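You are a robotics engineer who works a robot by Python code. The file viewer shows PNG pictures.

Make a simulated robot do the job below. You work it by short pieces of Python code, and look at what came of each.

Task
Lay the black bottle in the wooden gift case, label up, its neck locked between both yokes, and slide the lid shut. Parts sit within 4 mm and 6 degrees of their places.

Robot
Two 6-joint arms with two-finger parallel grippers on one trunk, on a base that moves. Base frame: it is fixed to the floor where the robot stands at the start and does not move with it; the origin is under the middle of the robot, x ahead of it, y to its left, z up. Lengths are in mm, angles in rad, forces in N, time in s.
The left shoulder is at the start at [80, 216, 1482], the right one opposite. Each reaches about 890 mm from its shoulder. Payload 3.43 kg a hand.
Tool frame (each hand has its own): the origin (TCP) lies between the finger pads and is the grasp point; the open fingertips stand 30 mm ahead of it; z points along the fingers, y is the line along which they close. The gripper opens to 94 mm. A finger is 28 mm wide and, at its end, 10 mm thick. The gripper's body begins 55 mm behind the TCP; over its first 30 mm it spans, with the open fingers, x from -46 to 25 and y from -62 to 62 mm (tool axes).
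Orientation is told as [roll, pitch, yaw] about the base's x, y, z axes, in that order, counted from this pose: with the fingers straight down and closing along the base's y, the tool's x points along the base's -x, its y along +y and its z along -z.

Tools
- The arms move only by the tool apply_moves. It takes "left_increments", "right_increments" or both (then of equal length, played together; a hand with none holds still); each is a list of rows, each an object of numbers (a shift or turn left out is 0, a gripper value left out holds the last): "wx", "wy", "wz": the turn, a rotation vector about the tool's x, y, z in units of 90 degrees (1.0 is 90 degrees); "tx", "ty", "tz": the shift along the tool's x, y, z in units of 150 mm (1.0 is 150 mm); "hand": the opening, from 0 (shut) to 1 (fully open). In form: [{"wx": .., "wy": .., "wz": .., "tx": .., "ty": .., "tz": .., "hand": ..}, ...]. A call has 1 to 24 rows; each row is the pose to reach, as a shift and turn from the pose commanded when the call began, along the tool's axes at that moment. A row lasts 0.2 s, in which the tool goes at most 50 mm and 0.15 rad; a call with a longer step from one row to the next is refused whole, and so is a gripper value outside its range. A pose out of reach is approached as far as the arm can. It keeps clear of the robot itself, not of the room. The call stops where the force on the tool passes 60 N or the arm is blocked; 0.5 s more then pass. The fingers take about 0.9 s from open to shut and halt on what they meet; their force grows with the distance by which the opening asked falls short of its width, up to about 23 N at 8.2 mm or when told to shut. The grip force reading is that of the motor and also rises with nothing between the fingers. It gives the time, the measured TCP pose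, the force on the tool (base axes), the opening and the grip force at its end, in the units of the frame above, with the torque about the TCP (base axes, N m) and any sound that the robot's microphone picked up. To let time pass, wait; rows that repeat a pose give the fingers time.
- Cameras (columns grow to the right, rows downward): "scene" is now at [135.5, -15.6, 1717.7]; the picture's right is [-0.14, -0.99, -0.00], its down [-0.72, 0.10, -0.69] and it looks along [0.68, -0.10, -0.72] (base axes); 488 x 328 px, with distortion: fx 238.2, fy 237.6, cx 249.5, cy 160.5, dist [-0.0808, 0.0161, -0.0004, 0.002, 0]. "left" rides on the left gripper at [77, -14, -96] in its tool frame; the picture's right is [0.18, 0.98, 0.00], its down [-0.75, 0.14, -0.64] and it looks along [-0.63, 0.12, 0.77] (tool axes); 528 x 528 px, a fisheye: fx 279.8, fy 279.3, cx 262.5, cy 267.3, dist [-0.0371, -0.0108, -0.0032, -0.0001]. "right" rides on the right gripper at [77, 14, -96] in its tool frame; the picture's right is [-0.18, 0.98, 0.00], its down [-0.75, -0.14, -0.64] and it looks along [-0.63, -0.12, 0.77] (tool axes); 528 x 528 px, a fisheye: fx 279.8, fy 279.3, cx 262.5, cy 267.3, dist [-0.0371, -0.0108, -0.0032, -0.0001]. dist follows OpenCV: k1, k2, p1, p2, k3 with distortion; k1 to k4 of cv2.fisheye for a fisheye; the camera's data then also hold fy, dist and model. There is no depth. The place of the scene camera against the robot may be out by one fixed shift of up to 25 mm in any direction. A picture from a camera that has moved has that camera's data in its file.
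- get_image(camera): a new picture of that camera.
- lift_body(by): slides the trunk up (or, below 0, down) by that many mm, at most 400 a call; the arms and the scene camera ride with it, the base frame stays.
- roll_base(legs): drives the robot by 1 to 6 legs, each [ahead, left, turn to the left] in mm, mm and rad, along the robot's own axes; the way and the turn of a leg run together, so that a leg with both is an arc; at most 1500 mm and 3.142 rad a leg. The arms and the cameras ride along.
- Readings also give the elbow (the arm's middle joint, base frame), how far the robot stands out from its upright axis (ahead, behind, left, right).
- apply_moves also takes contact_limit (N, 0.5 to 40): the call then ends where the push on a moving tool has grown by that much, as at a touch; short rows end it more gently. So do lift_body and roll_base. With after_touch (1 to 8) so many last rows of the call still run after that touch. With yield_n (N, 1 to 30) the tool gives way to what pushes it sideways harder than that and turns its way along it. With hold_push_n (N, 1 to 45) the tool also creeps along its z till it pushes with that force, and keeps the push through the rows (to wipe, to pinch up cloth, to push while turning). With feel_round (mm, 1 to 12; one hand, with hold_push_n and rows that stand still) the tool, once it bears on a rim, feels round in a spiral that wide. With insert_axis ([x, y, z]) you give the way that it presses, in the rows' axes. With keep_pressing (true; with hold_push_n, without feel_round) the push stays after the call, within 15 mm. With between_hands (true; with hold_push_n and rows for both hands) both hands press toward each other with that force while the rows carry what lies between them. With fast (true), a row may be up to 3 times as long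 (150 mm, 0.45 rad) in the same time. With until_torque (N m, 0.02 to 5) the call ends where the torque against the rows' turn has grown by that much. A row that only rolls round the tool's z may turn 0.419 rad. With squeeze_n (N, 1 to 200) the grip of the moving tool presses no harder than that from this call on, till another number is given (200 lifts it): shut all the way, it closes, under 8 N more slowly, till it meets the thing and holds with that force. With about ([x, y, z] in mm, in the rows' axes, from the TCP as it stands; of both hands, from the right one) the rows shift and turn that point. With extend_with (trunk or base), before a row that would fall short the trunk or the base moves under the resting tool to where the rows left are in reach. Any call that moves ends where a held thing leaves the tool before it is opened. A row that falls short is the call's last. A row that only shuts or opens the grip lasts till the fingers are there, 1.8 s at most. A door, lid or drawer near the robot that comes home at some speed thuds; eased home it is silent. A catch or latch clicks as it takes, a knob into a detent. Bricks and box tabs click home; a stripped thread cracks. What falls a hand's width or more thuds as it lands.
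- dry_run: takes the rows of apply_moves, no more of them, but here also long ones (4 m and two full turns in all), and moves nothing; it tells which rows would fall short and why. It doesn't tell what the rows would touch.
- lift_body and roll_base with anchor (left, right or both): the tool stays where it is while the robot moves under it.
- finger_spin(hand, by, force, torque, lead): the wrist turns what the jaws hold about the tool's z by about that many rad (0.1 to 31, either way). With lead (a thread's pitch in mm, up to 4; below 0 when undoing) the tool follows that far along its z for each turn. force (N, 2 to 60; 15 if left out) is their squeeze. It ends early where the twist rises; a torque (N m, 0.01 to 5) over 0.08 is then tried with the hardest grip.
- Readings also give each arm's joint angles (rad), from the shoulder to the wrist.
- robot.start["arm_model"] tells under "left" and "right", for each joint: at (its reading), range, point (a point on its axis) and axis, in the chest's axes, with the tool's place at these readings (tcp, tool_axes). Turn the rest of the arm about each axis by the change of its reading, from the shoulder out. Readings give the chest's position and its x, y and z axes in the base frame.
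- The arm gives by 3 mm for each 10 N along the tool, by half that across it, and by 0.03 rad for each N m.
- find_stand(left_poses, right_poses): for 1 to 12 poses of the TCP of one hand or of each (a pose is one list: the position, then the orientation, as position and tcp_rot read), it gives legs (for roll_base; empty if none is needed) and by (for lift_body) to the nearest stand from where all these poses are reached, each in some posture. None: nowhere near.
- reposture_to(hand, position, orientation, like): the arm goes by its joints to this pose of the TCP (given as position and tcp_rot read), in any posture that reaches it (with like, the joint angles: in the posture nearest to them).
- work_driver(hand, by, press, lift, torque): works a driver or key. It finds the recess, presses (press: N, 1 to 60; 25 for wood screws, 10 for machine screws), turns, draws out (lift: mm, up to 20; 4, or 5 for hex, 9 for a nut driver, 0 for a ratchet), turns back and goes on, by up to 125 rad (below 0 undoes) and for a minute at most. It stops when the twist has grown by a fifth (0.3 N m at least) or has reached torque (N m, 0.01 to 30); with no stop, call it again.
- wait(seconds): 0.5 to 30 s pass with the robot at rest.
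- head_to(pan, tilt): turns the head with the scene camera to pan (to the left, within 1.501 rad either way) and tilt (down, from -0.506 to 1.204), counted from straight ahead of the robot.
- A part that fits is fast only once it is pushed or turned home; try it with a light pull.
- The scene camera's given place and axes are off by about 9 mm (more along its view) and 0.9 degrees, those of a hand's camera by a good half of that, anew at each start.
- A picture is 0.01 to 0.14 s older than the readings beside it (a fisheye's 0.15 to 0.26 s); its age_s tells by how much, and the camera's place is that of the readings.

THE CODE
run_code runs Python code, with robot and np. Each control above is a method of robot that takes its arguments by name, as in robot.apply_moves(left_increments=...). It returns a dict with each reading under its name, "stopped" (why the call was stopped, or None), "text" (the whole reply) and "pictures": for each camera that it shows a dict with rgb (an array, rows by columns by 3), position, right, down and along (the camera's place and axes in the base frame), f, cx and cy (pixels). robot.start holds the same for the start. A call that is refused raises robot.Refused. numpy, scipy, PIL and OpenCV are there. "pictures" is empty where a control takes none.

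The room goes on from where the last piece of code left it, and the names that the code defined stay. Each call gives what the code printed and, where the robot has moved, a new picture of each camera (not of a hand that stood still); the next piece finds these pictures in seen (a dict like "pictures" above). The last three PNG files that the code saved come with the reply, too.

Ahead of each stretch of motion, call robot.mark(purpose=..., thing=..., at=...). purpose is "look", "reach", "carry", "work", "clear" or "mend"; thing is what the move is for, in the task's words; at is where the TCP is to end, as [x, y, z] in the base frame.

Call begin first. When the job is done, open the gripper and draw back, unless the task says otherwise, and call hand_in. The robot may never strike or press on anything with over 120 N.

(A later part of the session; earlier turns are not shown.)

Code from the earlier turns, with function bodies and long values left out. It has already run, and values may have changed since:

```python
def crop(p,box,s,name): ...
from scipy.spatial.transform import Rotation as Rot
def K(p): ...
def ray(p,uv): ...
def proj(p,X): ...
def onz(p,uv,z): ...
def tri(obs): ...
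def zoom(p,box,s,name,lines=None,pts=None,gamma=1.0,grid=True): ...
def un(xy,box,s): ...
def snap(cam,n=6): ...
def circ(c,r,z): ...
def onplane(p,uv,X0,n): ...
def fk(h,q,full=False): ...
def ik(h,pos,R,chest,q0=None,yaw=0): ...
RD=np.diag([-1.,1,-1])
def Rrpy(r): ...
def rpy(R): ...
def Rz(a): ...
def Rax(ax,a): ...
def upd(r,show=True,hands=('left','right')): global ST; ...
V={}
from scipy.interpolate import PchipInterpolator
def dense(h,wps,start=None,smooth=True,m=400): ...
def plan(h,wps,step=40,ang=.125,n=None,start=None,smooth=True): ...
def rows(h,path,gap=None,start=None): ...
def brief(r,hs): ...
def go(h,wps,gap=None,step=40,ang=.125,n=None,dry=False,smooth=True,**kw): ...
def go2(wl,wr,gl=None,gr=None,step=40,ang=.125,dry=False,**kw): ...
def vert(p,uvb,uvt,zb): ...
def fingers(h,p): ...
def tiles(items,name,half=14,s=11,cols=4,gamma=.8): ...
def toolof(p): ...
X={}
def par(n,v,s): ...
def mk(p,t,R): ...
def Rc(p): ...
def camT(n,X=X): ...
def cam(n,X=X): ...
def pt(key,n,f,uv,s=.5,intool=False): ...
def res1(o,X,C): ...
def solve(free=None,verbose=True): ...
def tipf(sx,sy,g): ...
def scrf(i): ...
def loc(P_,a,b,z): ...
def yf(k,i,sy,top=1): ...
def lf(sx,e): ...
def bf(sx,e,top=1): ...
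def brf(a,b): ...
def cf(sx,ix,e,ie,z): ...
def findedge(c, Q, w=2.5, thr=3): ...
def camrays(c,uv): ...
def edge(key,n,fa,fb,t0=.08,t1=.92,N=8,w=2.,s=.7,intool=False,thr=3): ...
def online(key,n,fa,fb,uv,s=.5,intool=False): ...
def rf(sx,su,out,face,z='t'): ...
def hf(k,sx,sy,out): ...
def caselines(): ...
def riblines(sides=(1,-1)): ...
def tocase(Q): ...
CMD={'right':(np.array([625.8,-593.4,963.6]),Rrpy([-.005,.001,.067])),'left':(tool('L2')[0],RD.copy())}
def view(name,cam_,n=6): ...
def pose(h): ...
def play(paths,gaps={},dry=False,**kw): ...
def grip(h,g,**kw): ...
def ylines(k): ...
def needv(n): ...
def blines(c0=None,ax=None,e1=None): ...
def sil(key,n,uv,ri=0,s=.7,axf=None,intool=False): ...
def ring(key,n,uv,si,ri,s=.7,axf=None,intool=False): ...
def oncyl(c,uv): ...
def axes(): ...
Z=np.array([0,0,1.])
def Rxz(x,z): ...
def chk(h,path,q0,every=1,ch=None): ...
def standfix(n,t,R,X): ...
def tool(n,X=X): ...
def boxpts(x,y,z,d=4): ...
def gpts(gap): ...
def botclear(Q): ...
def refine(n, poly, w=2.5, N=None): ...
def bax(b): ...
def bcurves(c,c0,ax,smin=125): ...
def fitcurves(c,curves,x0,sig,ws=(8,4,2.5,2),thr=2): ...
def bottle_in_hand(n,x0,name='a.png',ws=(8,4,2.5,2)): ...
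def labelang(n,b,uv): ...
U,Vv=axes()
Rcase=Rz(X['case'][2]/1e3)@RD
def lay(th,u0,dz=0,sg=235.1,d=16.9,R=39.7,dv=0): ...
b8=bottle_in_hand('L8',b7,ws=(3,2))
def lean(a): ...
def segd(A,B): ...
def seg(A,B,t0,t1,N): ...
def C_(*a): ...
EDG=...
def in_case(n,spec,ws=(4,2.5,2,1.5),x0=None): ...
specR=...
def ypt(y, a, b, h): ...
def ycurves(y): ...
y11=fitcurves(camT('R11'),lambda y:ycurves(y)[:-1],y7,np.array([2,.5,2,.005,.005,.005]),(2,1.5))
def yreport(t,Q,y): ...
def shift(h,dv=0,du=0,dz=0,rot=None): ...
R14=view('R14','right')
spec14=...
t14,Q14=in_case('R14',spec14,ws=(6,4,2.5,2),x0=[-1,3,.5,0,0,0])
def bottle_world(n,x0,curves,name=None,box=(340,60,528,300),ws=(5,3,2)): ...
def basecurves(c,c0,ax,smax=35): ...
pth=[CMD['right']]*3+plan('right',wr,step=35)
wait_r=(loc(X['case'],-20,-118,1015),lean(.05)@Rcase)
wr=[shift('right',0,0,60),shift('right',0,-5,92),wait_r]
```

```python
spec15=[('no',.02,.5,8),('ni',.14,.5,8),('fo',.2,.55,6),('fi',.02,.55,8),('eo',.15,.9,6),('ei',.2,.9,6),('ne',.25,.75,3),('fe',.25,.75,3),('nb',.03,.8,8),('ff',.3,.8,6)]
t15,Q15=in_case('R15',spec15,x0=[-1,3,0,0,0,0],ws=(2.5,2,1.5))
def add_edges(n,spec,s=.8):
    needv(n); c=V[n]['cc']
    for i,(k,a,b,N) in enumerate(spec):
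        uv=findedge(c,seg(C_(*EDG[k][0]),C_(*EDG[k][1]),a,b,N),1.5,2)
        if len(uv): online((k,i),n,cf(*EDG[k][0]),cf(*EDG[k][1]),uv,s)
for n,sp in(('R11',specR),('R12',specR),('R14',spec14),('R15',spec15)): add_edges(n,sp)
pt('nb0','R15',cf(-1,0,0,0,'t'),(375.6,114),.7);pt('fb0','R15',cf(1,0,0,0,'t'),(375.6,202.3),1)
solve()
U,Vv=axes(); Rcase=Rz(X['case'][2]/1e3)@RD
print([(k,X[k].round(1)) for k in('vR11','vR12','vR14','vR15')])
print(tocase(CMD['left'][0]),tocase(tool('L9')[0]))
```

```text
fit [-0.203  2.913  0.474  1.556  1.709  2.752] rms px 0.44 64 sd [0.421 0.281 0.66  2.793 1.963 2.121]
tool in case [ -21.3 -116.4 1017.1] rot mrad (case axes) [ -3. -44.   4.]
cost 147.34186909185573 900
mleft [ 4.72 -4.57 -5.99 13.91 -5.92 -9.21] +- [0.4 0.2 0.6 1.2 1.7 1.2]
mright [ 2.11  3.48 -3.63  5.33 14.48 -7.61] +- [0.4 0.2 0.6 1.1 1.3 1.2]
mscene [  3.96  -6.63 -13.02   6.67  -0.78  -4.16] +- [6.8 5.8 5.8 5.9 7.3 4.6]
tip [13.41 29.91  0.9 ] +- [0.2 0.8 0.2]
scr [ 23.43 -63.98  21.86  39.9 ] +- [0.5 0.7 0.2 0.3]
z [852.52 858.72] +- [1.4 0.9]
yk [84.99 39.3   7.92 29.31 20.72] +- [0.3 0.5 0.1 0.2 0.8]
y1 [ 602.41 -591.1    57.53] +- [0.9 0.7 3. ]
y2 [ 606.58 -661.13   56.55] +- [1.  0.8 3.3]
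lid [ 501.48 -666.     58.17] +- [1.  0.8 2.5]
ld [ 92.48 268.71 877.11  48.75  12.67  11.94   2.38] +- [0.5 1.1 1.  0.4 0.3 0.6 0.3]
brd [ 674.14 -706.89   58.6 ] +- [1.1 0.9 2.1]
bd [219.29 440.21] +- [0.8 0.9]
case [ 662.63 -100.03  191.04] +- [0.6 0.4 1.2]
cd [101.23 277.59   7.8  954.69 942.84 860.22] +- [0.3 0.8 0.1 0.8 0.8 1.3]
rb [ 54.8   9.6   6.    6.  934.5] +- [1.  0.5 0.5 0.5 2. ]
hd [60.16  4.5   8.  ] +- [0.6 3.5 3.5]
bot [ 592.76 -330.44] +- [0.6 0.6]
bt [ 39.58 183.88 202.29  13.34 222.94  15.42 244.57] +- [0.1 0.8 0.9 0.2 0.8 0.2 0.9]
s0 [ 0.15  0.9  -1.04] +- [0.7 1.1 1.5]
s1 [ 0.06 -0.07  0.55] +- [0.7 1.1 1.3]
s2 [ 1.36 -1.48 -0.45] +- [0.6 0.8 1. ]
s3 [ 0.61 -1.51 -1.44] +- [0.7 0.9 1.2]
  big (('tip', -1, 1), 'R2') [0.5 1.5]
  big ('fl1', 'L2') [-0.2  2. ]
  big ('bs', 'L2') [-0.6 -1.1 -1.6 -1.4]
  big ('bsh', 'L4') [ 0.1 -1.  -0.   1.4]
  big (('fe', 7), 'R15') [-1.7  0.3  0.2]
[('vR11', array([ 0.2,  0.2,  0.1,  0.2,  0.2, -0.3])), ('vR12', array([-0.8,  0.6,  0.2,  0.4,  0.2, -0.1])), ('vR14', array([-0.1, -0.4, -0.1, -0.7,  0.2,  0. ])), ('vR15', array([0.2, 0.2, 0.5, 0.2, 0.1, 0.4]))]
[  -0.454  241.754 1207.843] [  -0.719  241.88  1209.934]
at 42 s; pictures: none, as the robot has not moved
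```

```python
def lay(th,u0,dz=0,sg=235.3,d=16.9,R=39.7,dv=0):
    n=-U*np.cos(th)+Z*np.sin(th); m=U*np.sin(th)+Z*np.cos(th)
    c=loc(X['case'],dv,u0,X['cd'][5]+dz)
    return c+sg*n+(R+d)*m,Rxz(-n,-m)
robot.mark(purpose='carry',thing='black bottle',at=lay(np.pi/2,185)[0].round().tolist())
pth=[lay(np.pi/2,185,dz,dv=-.4) for dz in list(np.linspace(106,10,15))+[7,4,2,0,-2,-4,-6]]
r=play({'left':pth},contact_limit=3.5)
L10=view('L10','left');R16=view('R16','right')
b10=bottle_in_hand('L10',b8,ws=(3,2))
t16,Q16=in_case('R16',spec15[:-1],ws=(2.5,2,1.5))
zoom(R16['cc'],(400,110,528,300),6,'b.png',gamma=.6)
```

```text
t 48.1 stopped: stopped in row 22 (left hand): the force on the tool changed by as much as was asked; the commanded pose now lies on the row's line, as far along as the tool got
left position=[615.4, 137.6, 1095.1] tcp_rot=[0.894, -1.57, -2.272] force=[0.2, -0.1, -6.5] torque=[0.1, 0.05, 0.02] finger_gap=31.7 grip_force=23.2 joint angles=[0.361, 0.487, 0.0, 1.312, 1.609, -1.737, -1.34]
  >> left joints allow a turn about the tool's z of: [1.571, -4.363]
  >> stopped in row 22 (left hand): the force on the tool changed by as much as was asked; the commanded pose now lies on the row's line, as far along as the tool got
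L10 tool [ 615.7  137.5 1094.7] [ 1.747 -1.569 -3.126] cmd [ 615.4  137.6 1095.1] [ 0.894 -1.57  -2.272]
R16 tool [ 662.3 -218.7 1016.2] [-0.01  -0.05   0.194] cmd [ 665.2 -217.2 1015. ] [-0.01  -0.049  0.193]
fit [-9.31   0.003 17.388  0.008 -0.002] rms px 1.00 47 sd [0.176 0.171 0.283 0.003 0.002]
fit [ 0.861  0.654  0.44   0.907 -2.04  -0.19 ] rms px 0.18 56 sd [0.383 0.269 0.623 2.539 2.039 1.769]
tool in case [ -21.9 -115.9 1016.7] rot mrad (case axes) [ -9. -52.   3.]
at 48 s; pictures: scene, left, a.png, b.png
```

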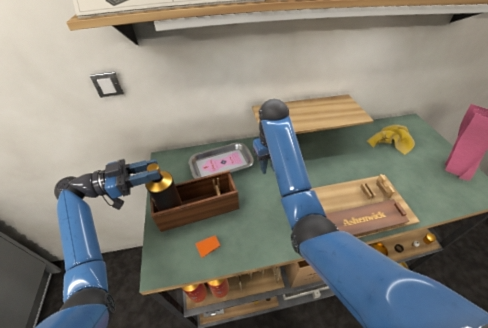

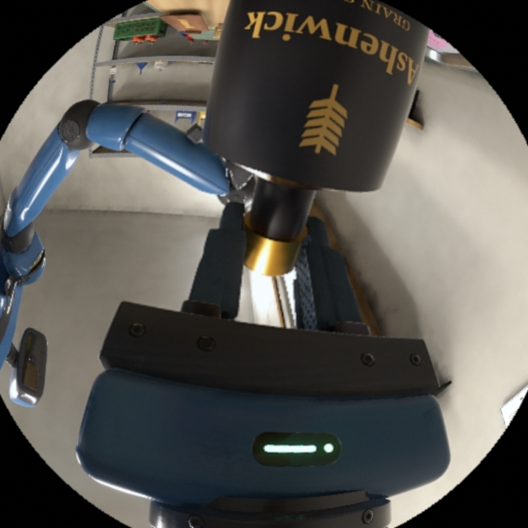

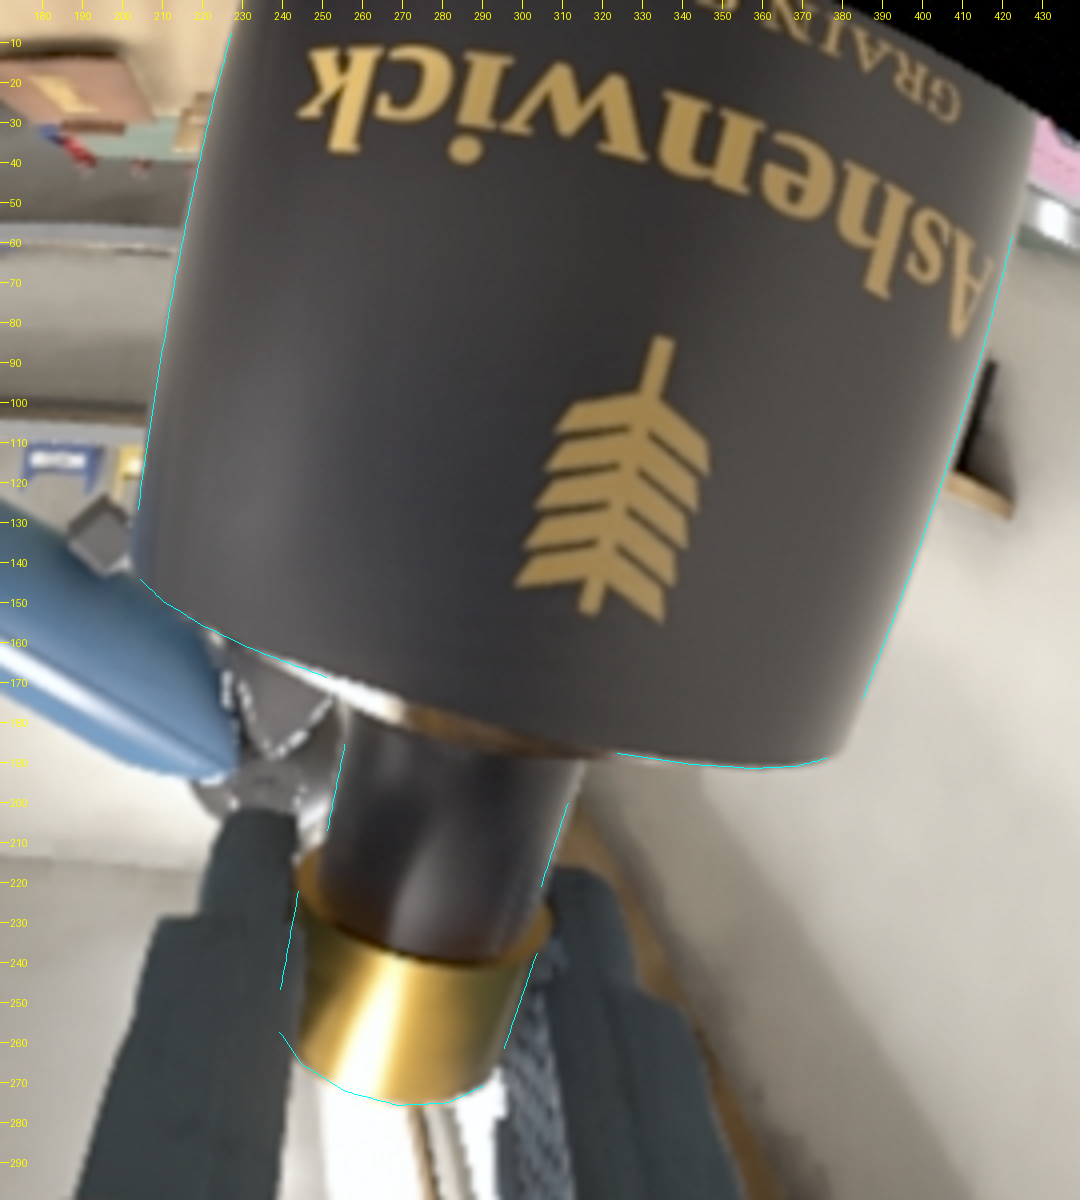

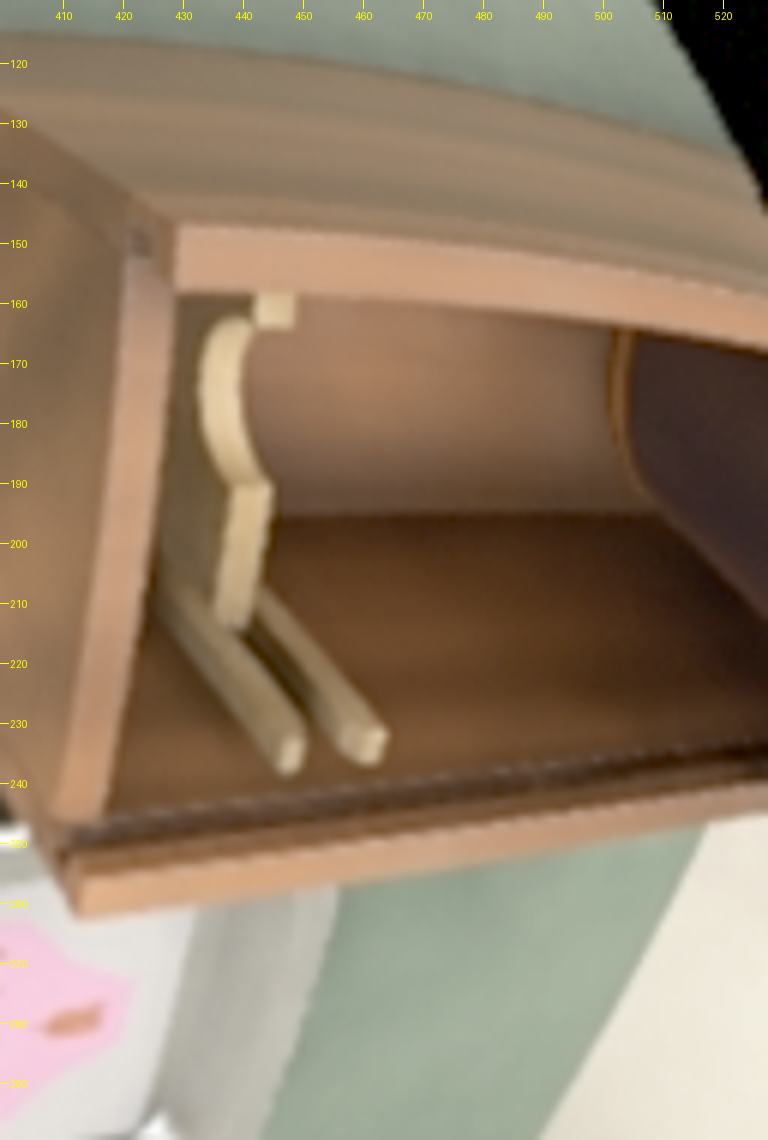

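```python
CMD['left']=lay(np.pi/2,185,-.5,dv=-.4); print(CMD['left'][0])
def layu(thd,ut,dz=-2.5,dv=0):
    th=np.radians(thd); return lay(th,ut+235.3*np.cos(th)-56.6*np.sin(th),dz,dv=dv)
ph1=[lay(np.radians(t),185,-2.3,dv=-.4) for t in [88,84,79,74,69,64,59,54,49,46,45]]
ph2=[layu(t,u) for t,u in [(41,46),(37,38),(33,34.5),(28,33),(20,32.5),(12,32),(6,32),(0,32)]]
d=play({'left':ph1+ph2},dry=True)
robot.mark(purpose='carry',thing='black bottle',at=ph2[-1][0].round().tolist())
if 'every row' in d['text']:
    r=play({'left':ph1})
    L11=view('L11','left');R17=view('R17','right')
    b11=bottle_in_hand('L11',b8,ws=(5,3,2))
    zoom(R17,(400,110,528,300),6,'b.png',gamma=.6)
```

```text
[ 616.363  137.101 1095.015]
19 rows; every row is in reach
t 51.1 stopped: None
left position=[649.6, -44.5, 1063.2] tcp_rot=[0.004, -0.786, -1.386] force=[-0.5, 1.1, -3.0] torque=[0.16, 0.04, -0.02] finger_gap=31.6 grip_force=22.9 joint angles=[-0.105, 0.614, 0.0, 1.463, 0.756, -1.735, -1.016]
  >> left joints allow a turn about the tool's z of: [1.92, -4.014]
L11 tool [ 649.9  -43.4 1063.3] [ 0.004 -0.786 -1.386] cmd [ 651.1  -42.5 1064.3] [ 0.    -0.785 -1.38 ]
R17 tool [ 662.1 -218.6 1016.5] [-0.009 -0.051  0.195] cmd [ 665.2 -217.2 1015. ] [-0.01  -0.049  0.193]
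fit [-9.046  0.405 16.836  0.001 -0.007] rms px 0.72 48 sd [0.144 0.156 0.243 0.003 0.002]
at 51 s; pictures: scene, left, a.png, b.png
```

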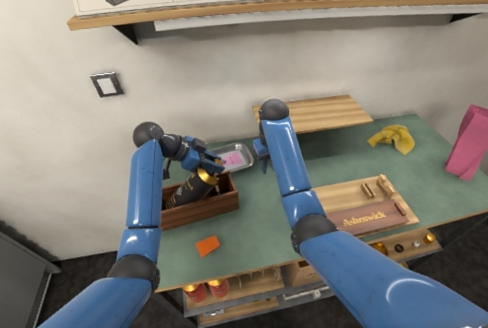

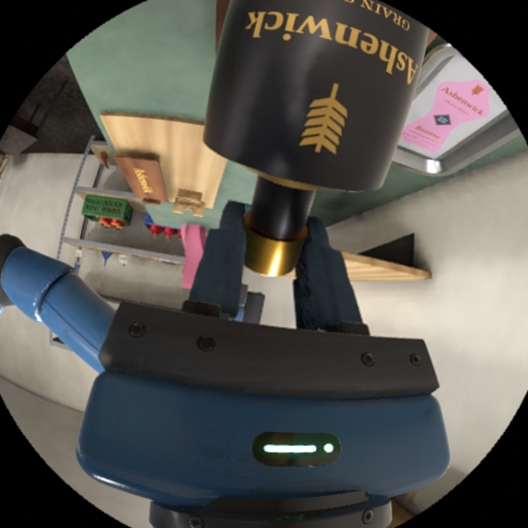

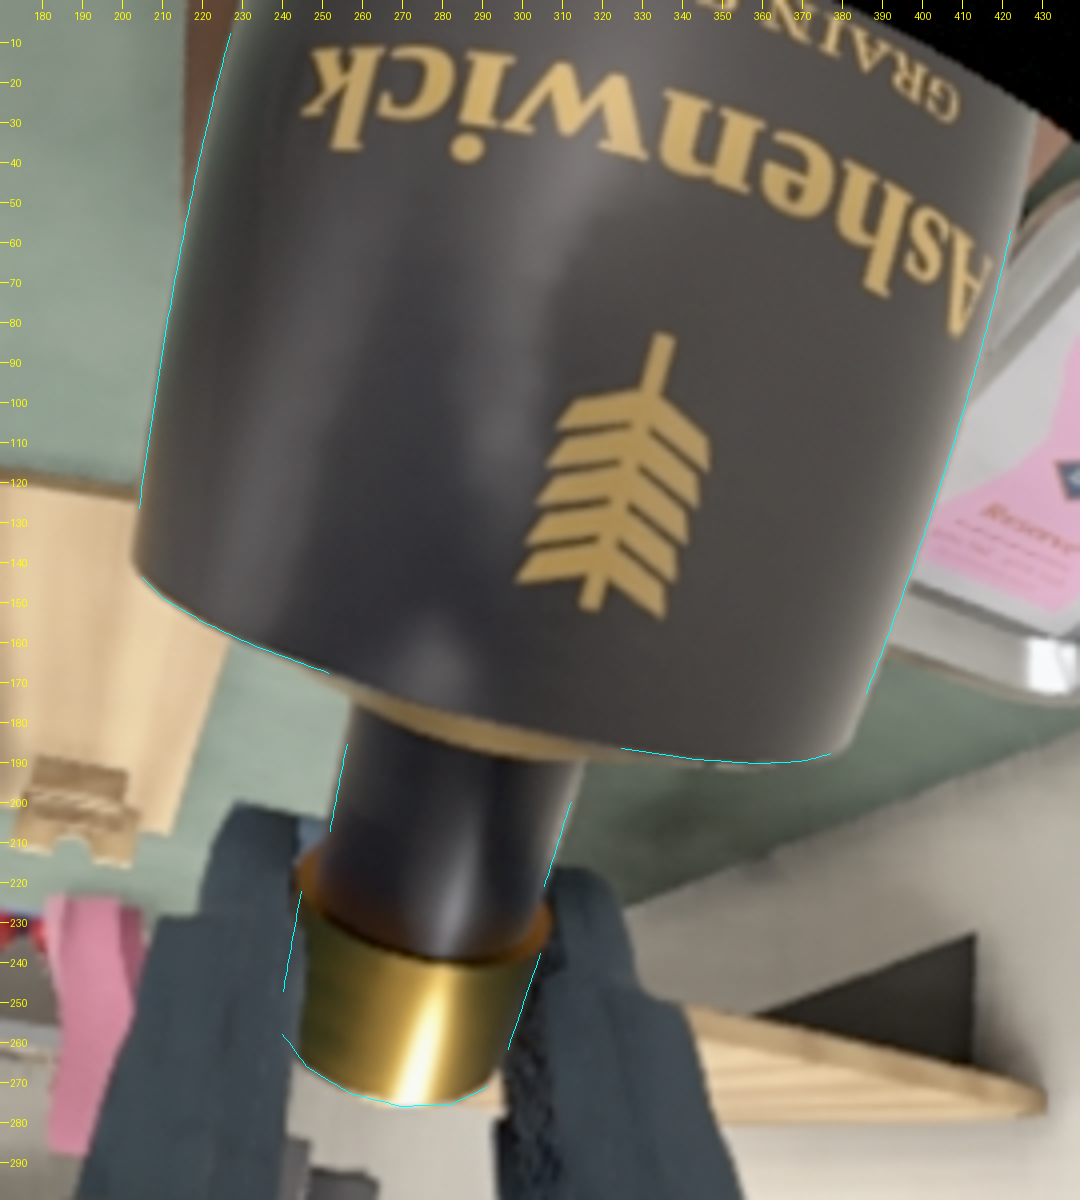

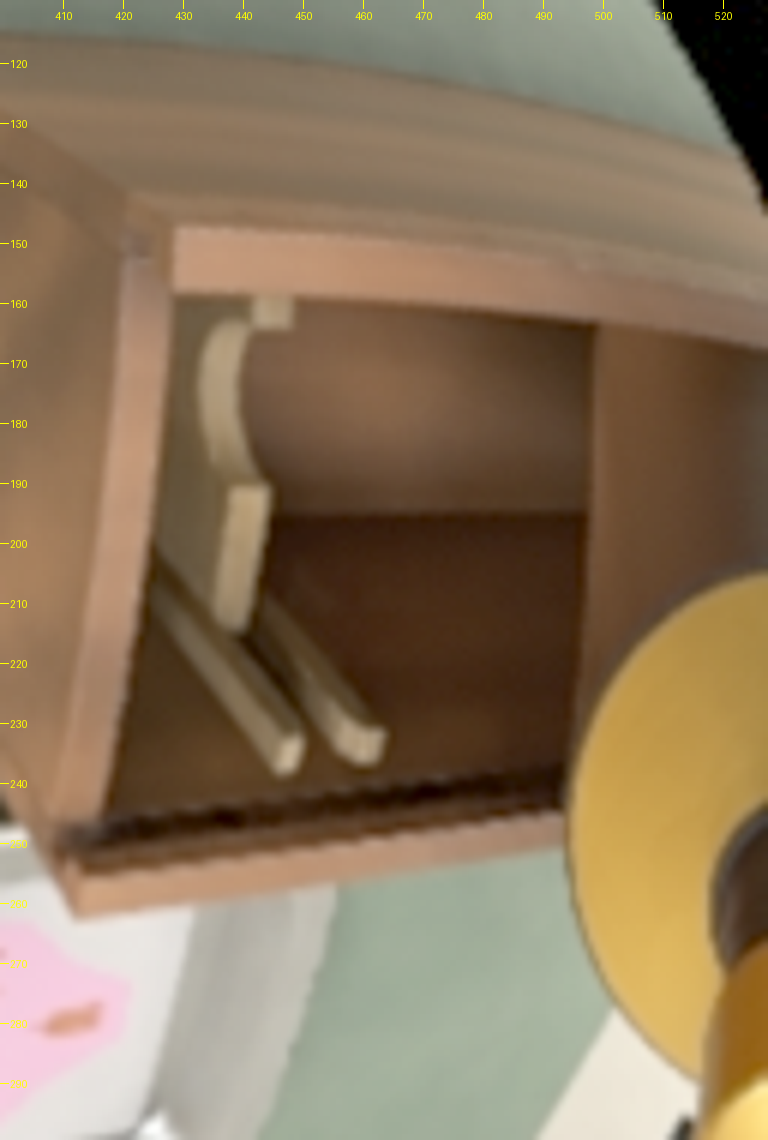

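```python
ut=PchipInterpolator([0,12,20,28,33,37,41,45],[31.5,31.5,32,33,35,39,47,58.6])
pth=[layu(t,float(ut(t)),dv=min(1,(45-t)*.15-.4)) for t in np.linspace(43.5,18,18)]
r=play({'left':pth},contact_limit=12)
L12=view('L12','left');R18=view('R18','right')
b12=bottle_in_hand('L12',b11,ws=(6,4,3,2))
zoom(cam('L12'),(130,0,480,330),4,'a.png',gamma=.7,lines=caselines()[:2]+riblines())
zoom(R18,(370,100,528,300),6,'b.png',gamma=.6)
```

```text
t 55.3 stopped: None
left position=[657.9, -71.9, 983.7] tcp_rot=[0.006, -0.315, -1.386] force=[0.2, -3.2, 0.3] torque=[0.06, 0.06, 0.05] finger_gap=31.6 grip_force=23.2 joint angles=[-0.286, 0.714, 0.0, 1.183, 0.281, -1.738, -1.03]
  >> left joints allow a turn about the tool's z of: [1.92, -4.014]
L12 tool [657.6 -71.7 983.1] [ 0.006 -0.315 -1.387] cmd [657.6 -68.6 984.3] [ 0.    -0.314 -1.38 ]
R18 tool [ 662.1 -219.2 1017.3] [-0.007 -0.052  0.194] cmd [ 665.2 -217.2 1015. ] [-0.01  -0.049  0.193]
fit [-8.888 -0.264 17.248  0.021 -0.001] rms px 0.94 45 sd [0.132 0.211 0.241 0.003 0.002]
at 55 s; pictures: scene, left, a.png, b.png
```

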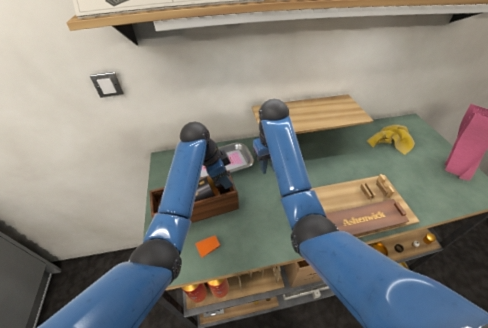

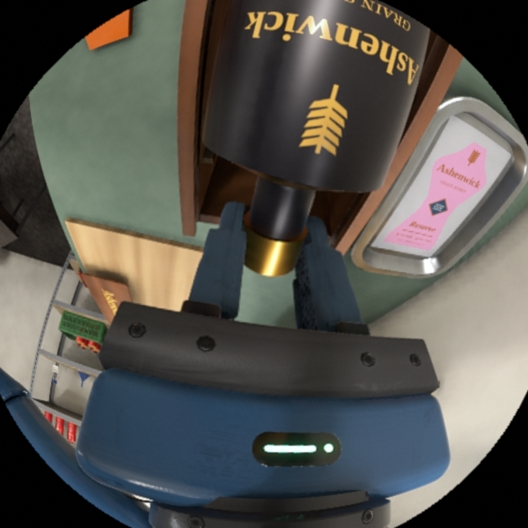

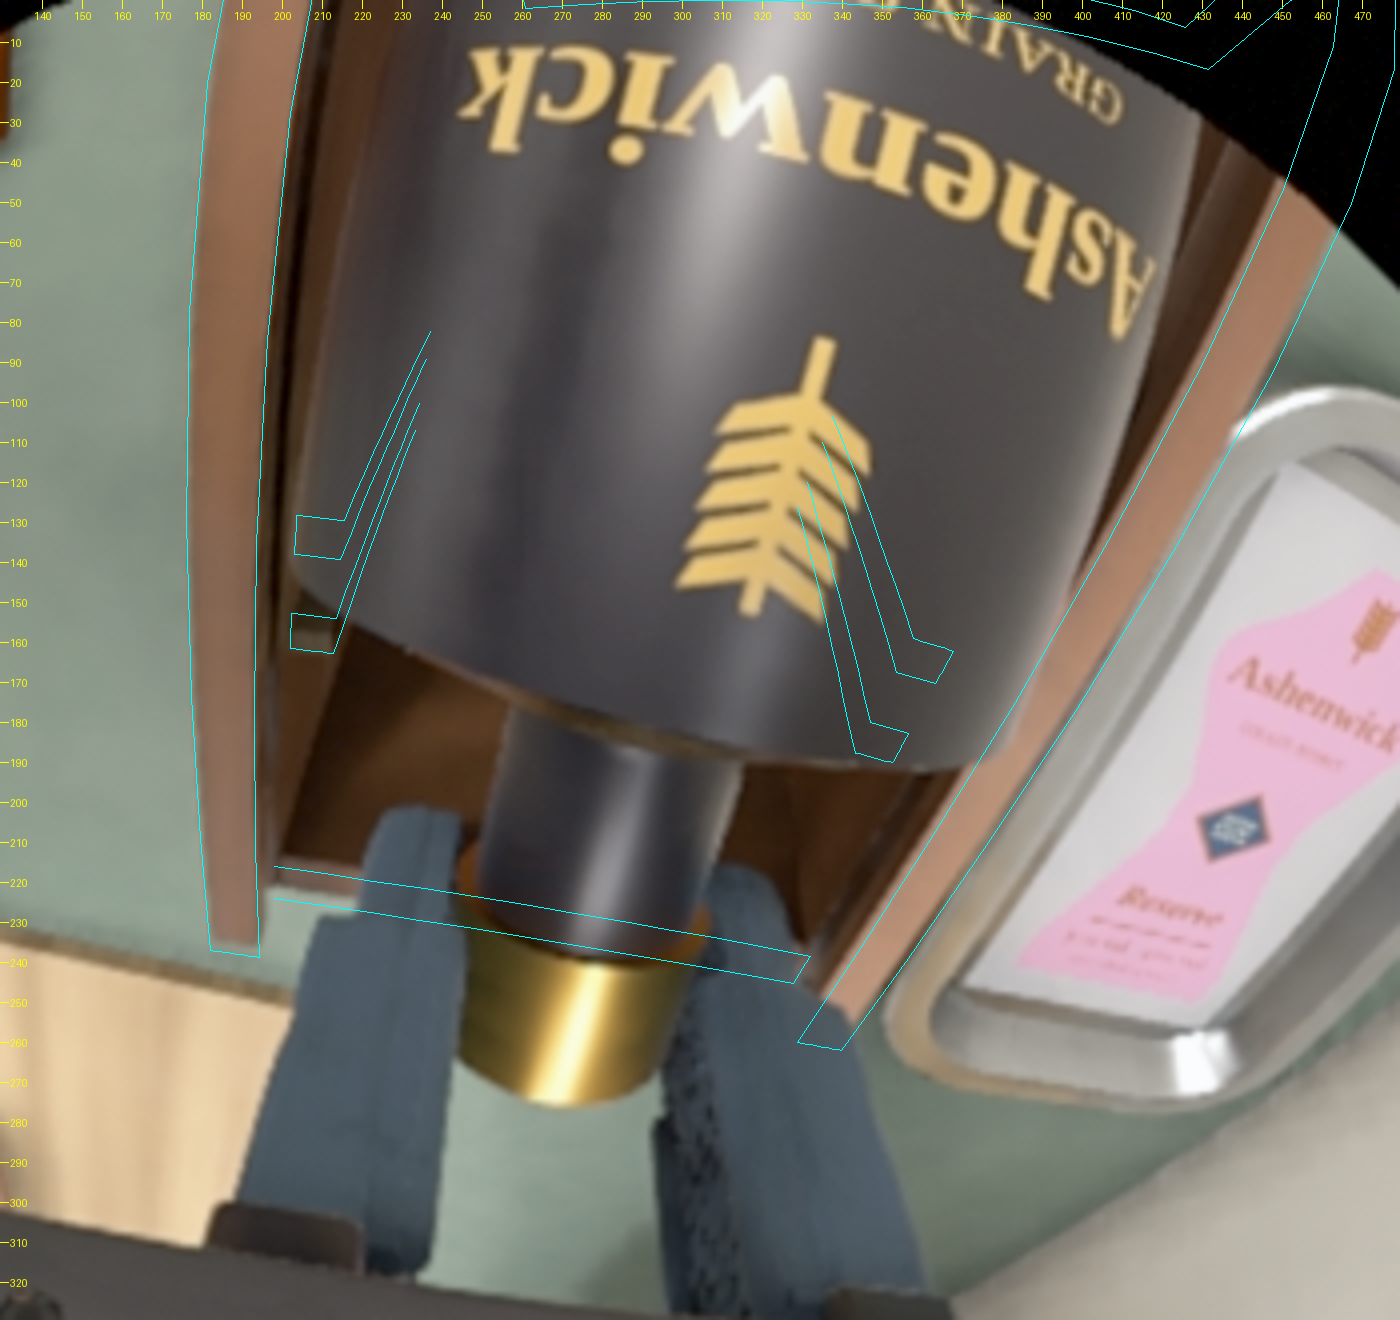

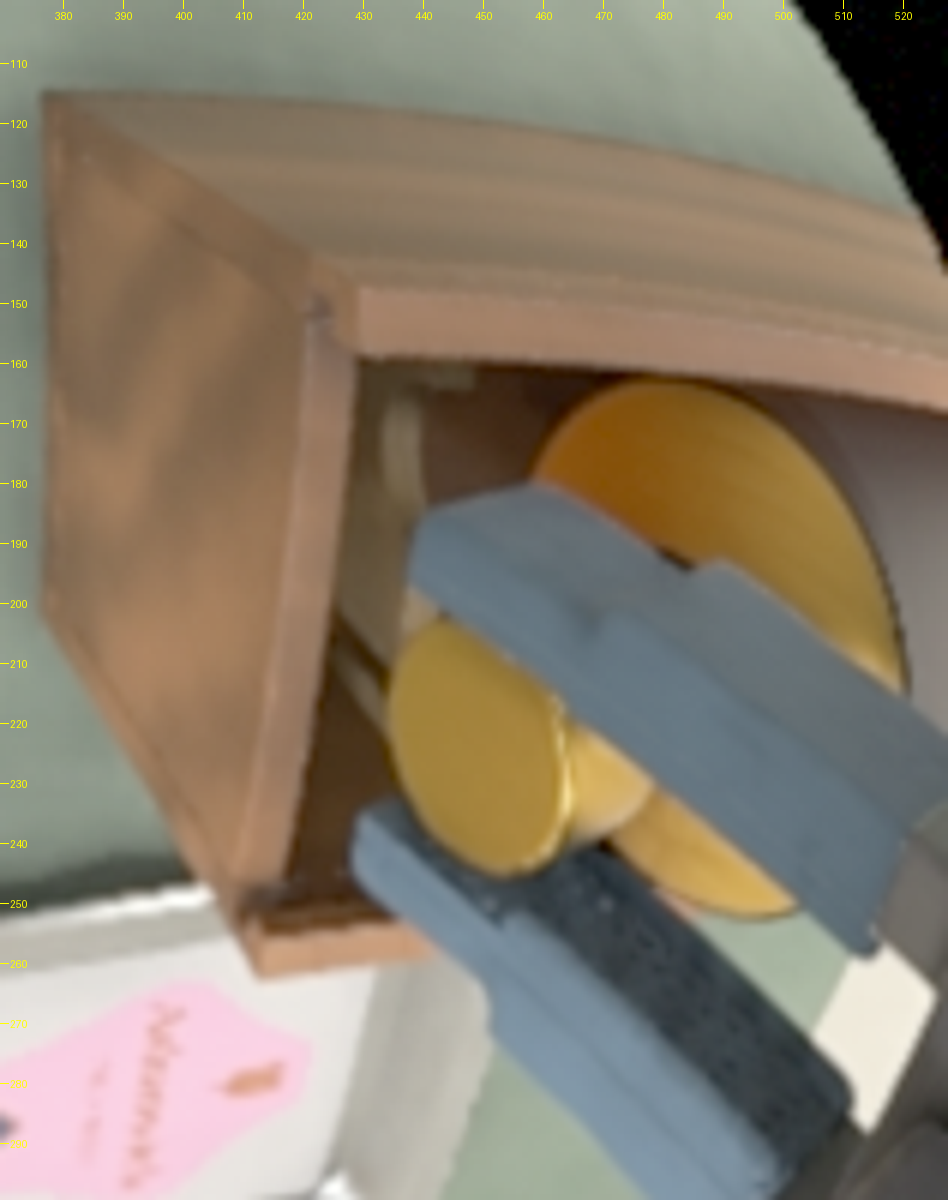

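```python
specL=[('no',.02,.5,10),('ni',.08,.5,10),('fo',.06,.45,10),('fi',.25,.45,6),('fi',.05,.13,3),('eo',.02,.14,3),('ei',.02,.14,3),('ne',.25,.75,3)]
tl,Ql=in_case('L12',specL)
def breport(t,Q,b):
    c0,ax=bax(b); c0=t+Q@c0; ax=Q@ax; m=Z-ax*ax[2]; m/=np.linalg.norm(m); B=X['bt']
    print('tilt',np.degrees(np.arcsin(ax[2])).round(1),'base',tocase(c0).round(1),'low',tocase(c0-m*39.7).round(1),'up',tocase(c0+m*39.7).round(1),'neck0',tocase(c0+B[2]*ax).round(1),'cap0',tocase(c0+B[4]*ax).round(1),'top',tocase(c0+B[6]*ax).round(1),'wall',X['cd'][1]-X['cd'][2])
breport(tl,Ql,b12); print(tocase(CMD['left'][0]))
in_case('R18',[('no',.02,.5,8),('ni',.02,.5,8),('fo',.01,.1,3),('fi',.01,.07,3),('eo',.15,.9,6),('ei',.2,.9,6),('ne',.25,.75,3),('nb',.03,.8,8)],ws=(2.5,2,1.5))
```

```text
fit [ 0.438 -0.621  1.48  -1.579  0.516  1.236] rms px 0.36 51 sd [0.146 0.43  0.168 2.268 2.91  1.238]
tool in case [  0.7  28.  984.5] rot mrad (case axes) [ -245.  -252. -1562.]
tilt 16.9 base [  1.6 248.2 899.8] low [  1.5 236.7 861.8] up [  1.6 259.8 937.7] neck0 [  0.7  54.7 958.6] cap0 [  0.6  34.9 964.6] top [  0.5  14.2 970.9] wall 269.7904734066885
[  1.     31.828 984.257]
fit [ 0.492  0.473 -0.434  0.398 -1.64   0.91 ] rms px 0.29 47 sd [0.428 0.412 0.564 2.845 2.039 1.963]
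tool in case [ -22.5 -116.5 1016.8] rot mrad (case axes) [ -6. -54.   4.]
at 55 s; pictures: none, as the robot has not moved
```

```python
pth=[layu(t,np.interp(t,[0,5,14,18],[35.2,35,35,31.8]),dz=np.interp(t,[0,18],[-.8,-2.5]),dv=np.interp(t,[0,14,18],[.4,.4,1])) for t in list(np.linspace(16.7,2,12))+[1.2,.5,0]]
r=play({'left':pth},contact_limit=10)
L13=view('L13','left');R19=view('R19','right')
b13=bottle_in_hand('L13',b12,ws=(4,3,2))
tl,Ql=in_case('L13',[('no',.05,.4,10),('ni',.08,.4,10),('fo',.08,.35,10),('fi',.1,.35,10),('ne',.25,.75,3)],ws=(6,4,2.5,2)); breport(tl,Ql,b13)
zoom(L13['cc'],(60,0,528,350),3,'b.png',gamma=.7,lines=caselines()[:2]+riblines())
zoom(R19,(370,100,528,300),6,'c.png',gamma=.6)
```

```text
t 58.7 stopped: None
left position=[655.9, -68.5, 915.7] tcp_rot=[0.009, -0.003, -1.384] force=[0.3, -0.4, -0.7] torque=[0.07, -0.04, -0.02] finger_gap=31.6 grip_force=23.2 joint angles=[-0.375, 0.801, 0.0, 0.836, -0.002, -1.628, -1.012]
  >> left joints allow a turn about the tool's z of: [1.92, -4.014]
L13 tool [656.  -68.4 915.5] [ 0.008 -0.003 -1.385] cmd [656.3 -65.4 916. ] [ 0.    0.   -1.38]
R19 tool [ 662.4 -218.8 1017.2] [-0.007 -0.052  0.194] cmd [ 665.2 -217.2 1015. ] [-0.01  -0.049  0.193]
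fit [-9.201  0.165 17.587  0.02  -0.002] rms px 0.93 47 sd [0.155 0.196 0.261 0.003 0.002]
fit [ 1.3   -1.514  0.968 -4.287  3.112  1.711] rms px 0.42 44 sd [0.17  0.637 0.143 2.623 3.901 1.644]
tool in case [  0.5  30.6 916.4] rot mrad (case axes) [   -2.    -9. -1574.]
tilt -0.8 base [  1.1 265.8 902.2] low [  1.1 266.3 862.5] up [  1.1 265.3 941.9] neck0 [  0.8  63.5 899.5] cap0 [  0.7  42.9 899.2] top [  0.7  21.2 898.9] wall 269.7904734066885
at 59 s; pictures: scene, left, a.png, b.png, c.png
```

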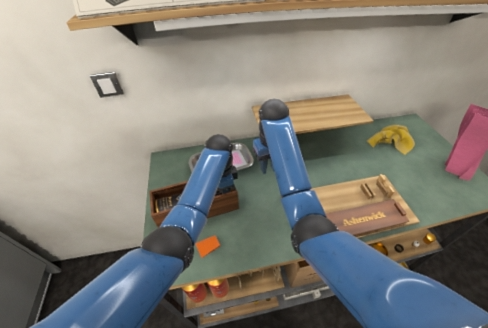

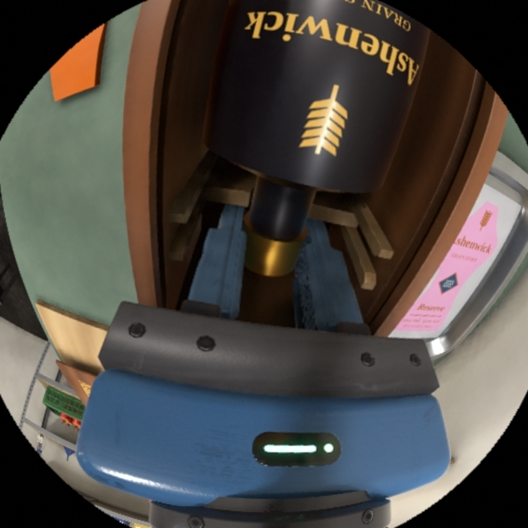

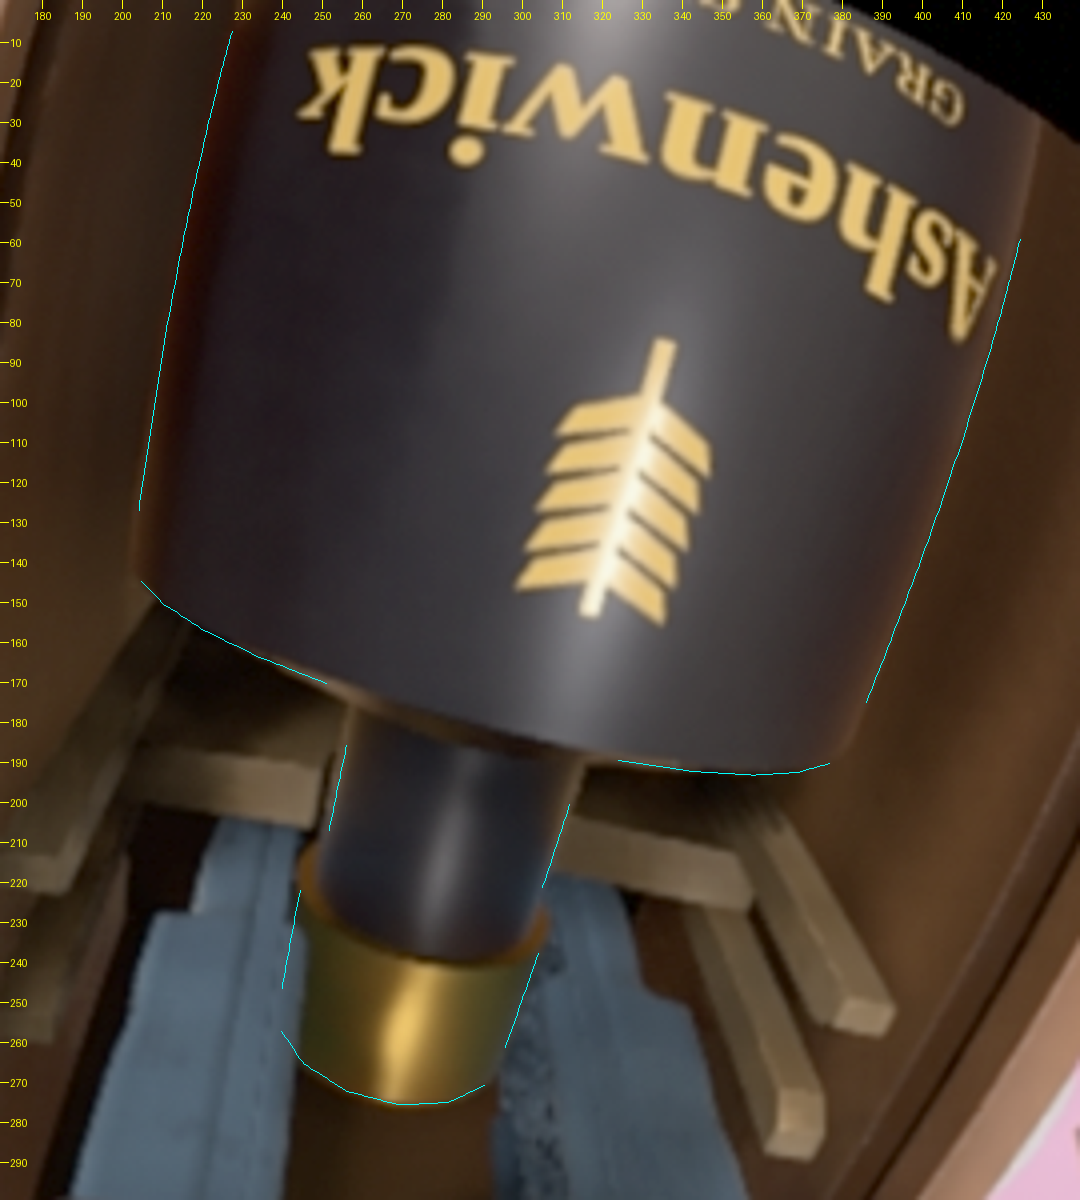

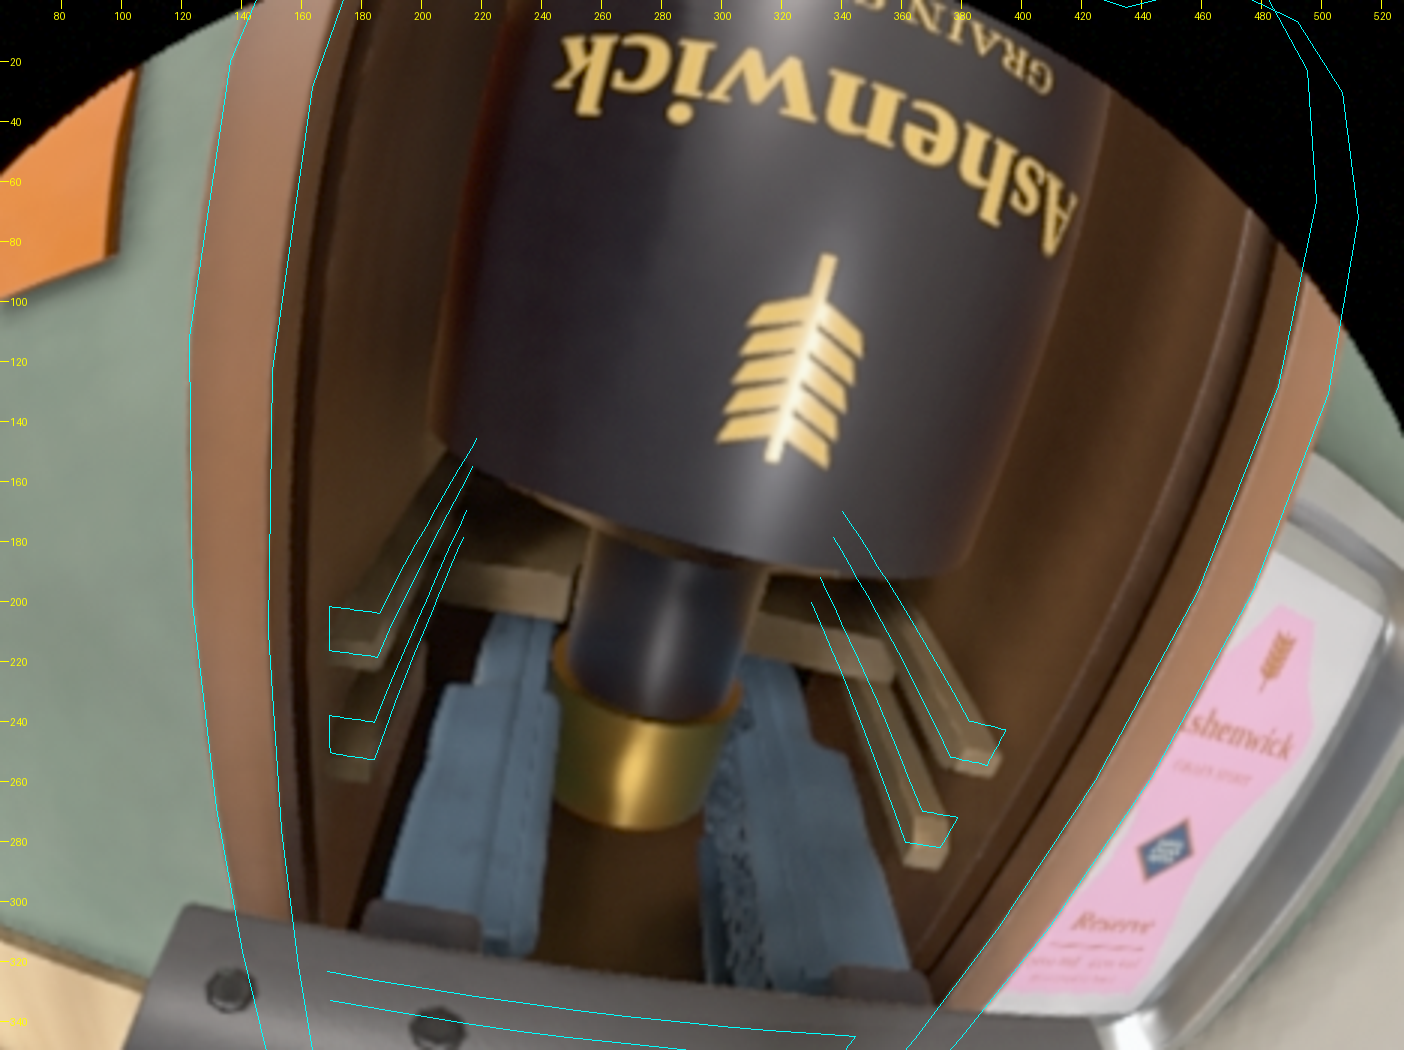

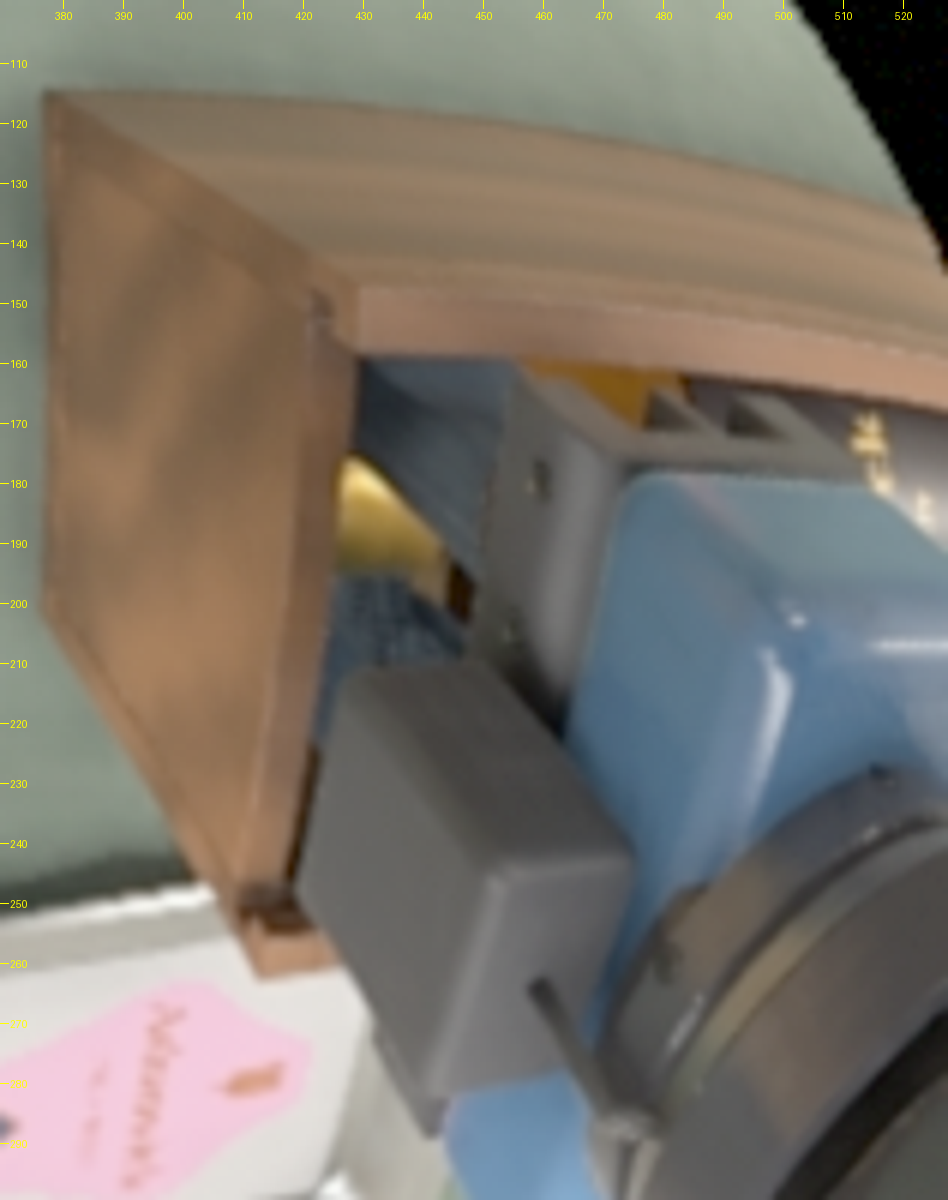

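```python
c=camT('L13')
for uv in [(249.5,190.3),(247.5,207),(220,186.5),(218,202.3),(312,203),(307.3,217),(352,213.5),(350,226)]:
    q=onz(c,uv,17.3); print(q.round(1),'s=',round(244.6-9.2-q[0],1))
print(labelang('L13',b13,(336,84.5)),labelang('L13',b13,(316.7,153)))
```

```text
[ 27.2 -15.8  17.3] s= 208.2
[ 18.3 -15.3  17.3] s= 217.1
[ 26.7 -29.7  17.3] s= 208.7
[ 18.3 -29.6  17.3] s= 217.1
[27.  14.4 17.3] s= 208.4
[18.9 14.4 17.3] s= 216.5
[26.3 36.  17.3] s= 209.1
[19.1 37.6 17.3] s= 216.3
-0.2071265511895991 -0.0727954587793726
at 59 s; pictures: none, as the robot has not moved
```

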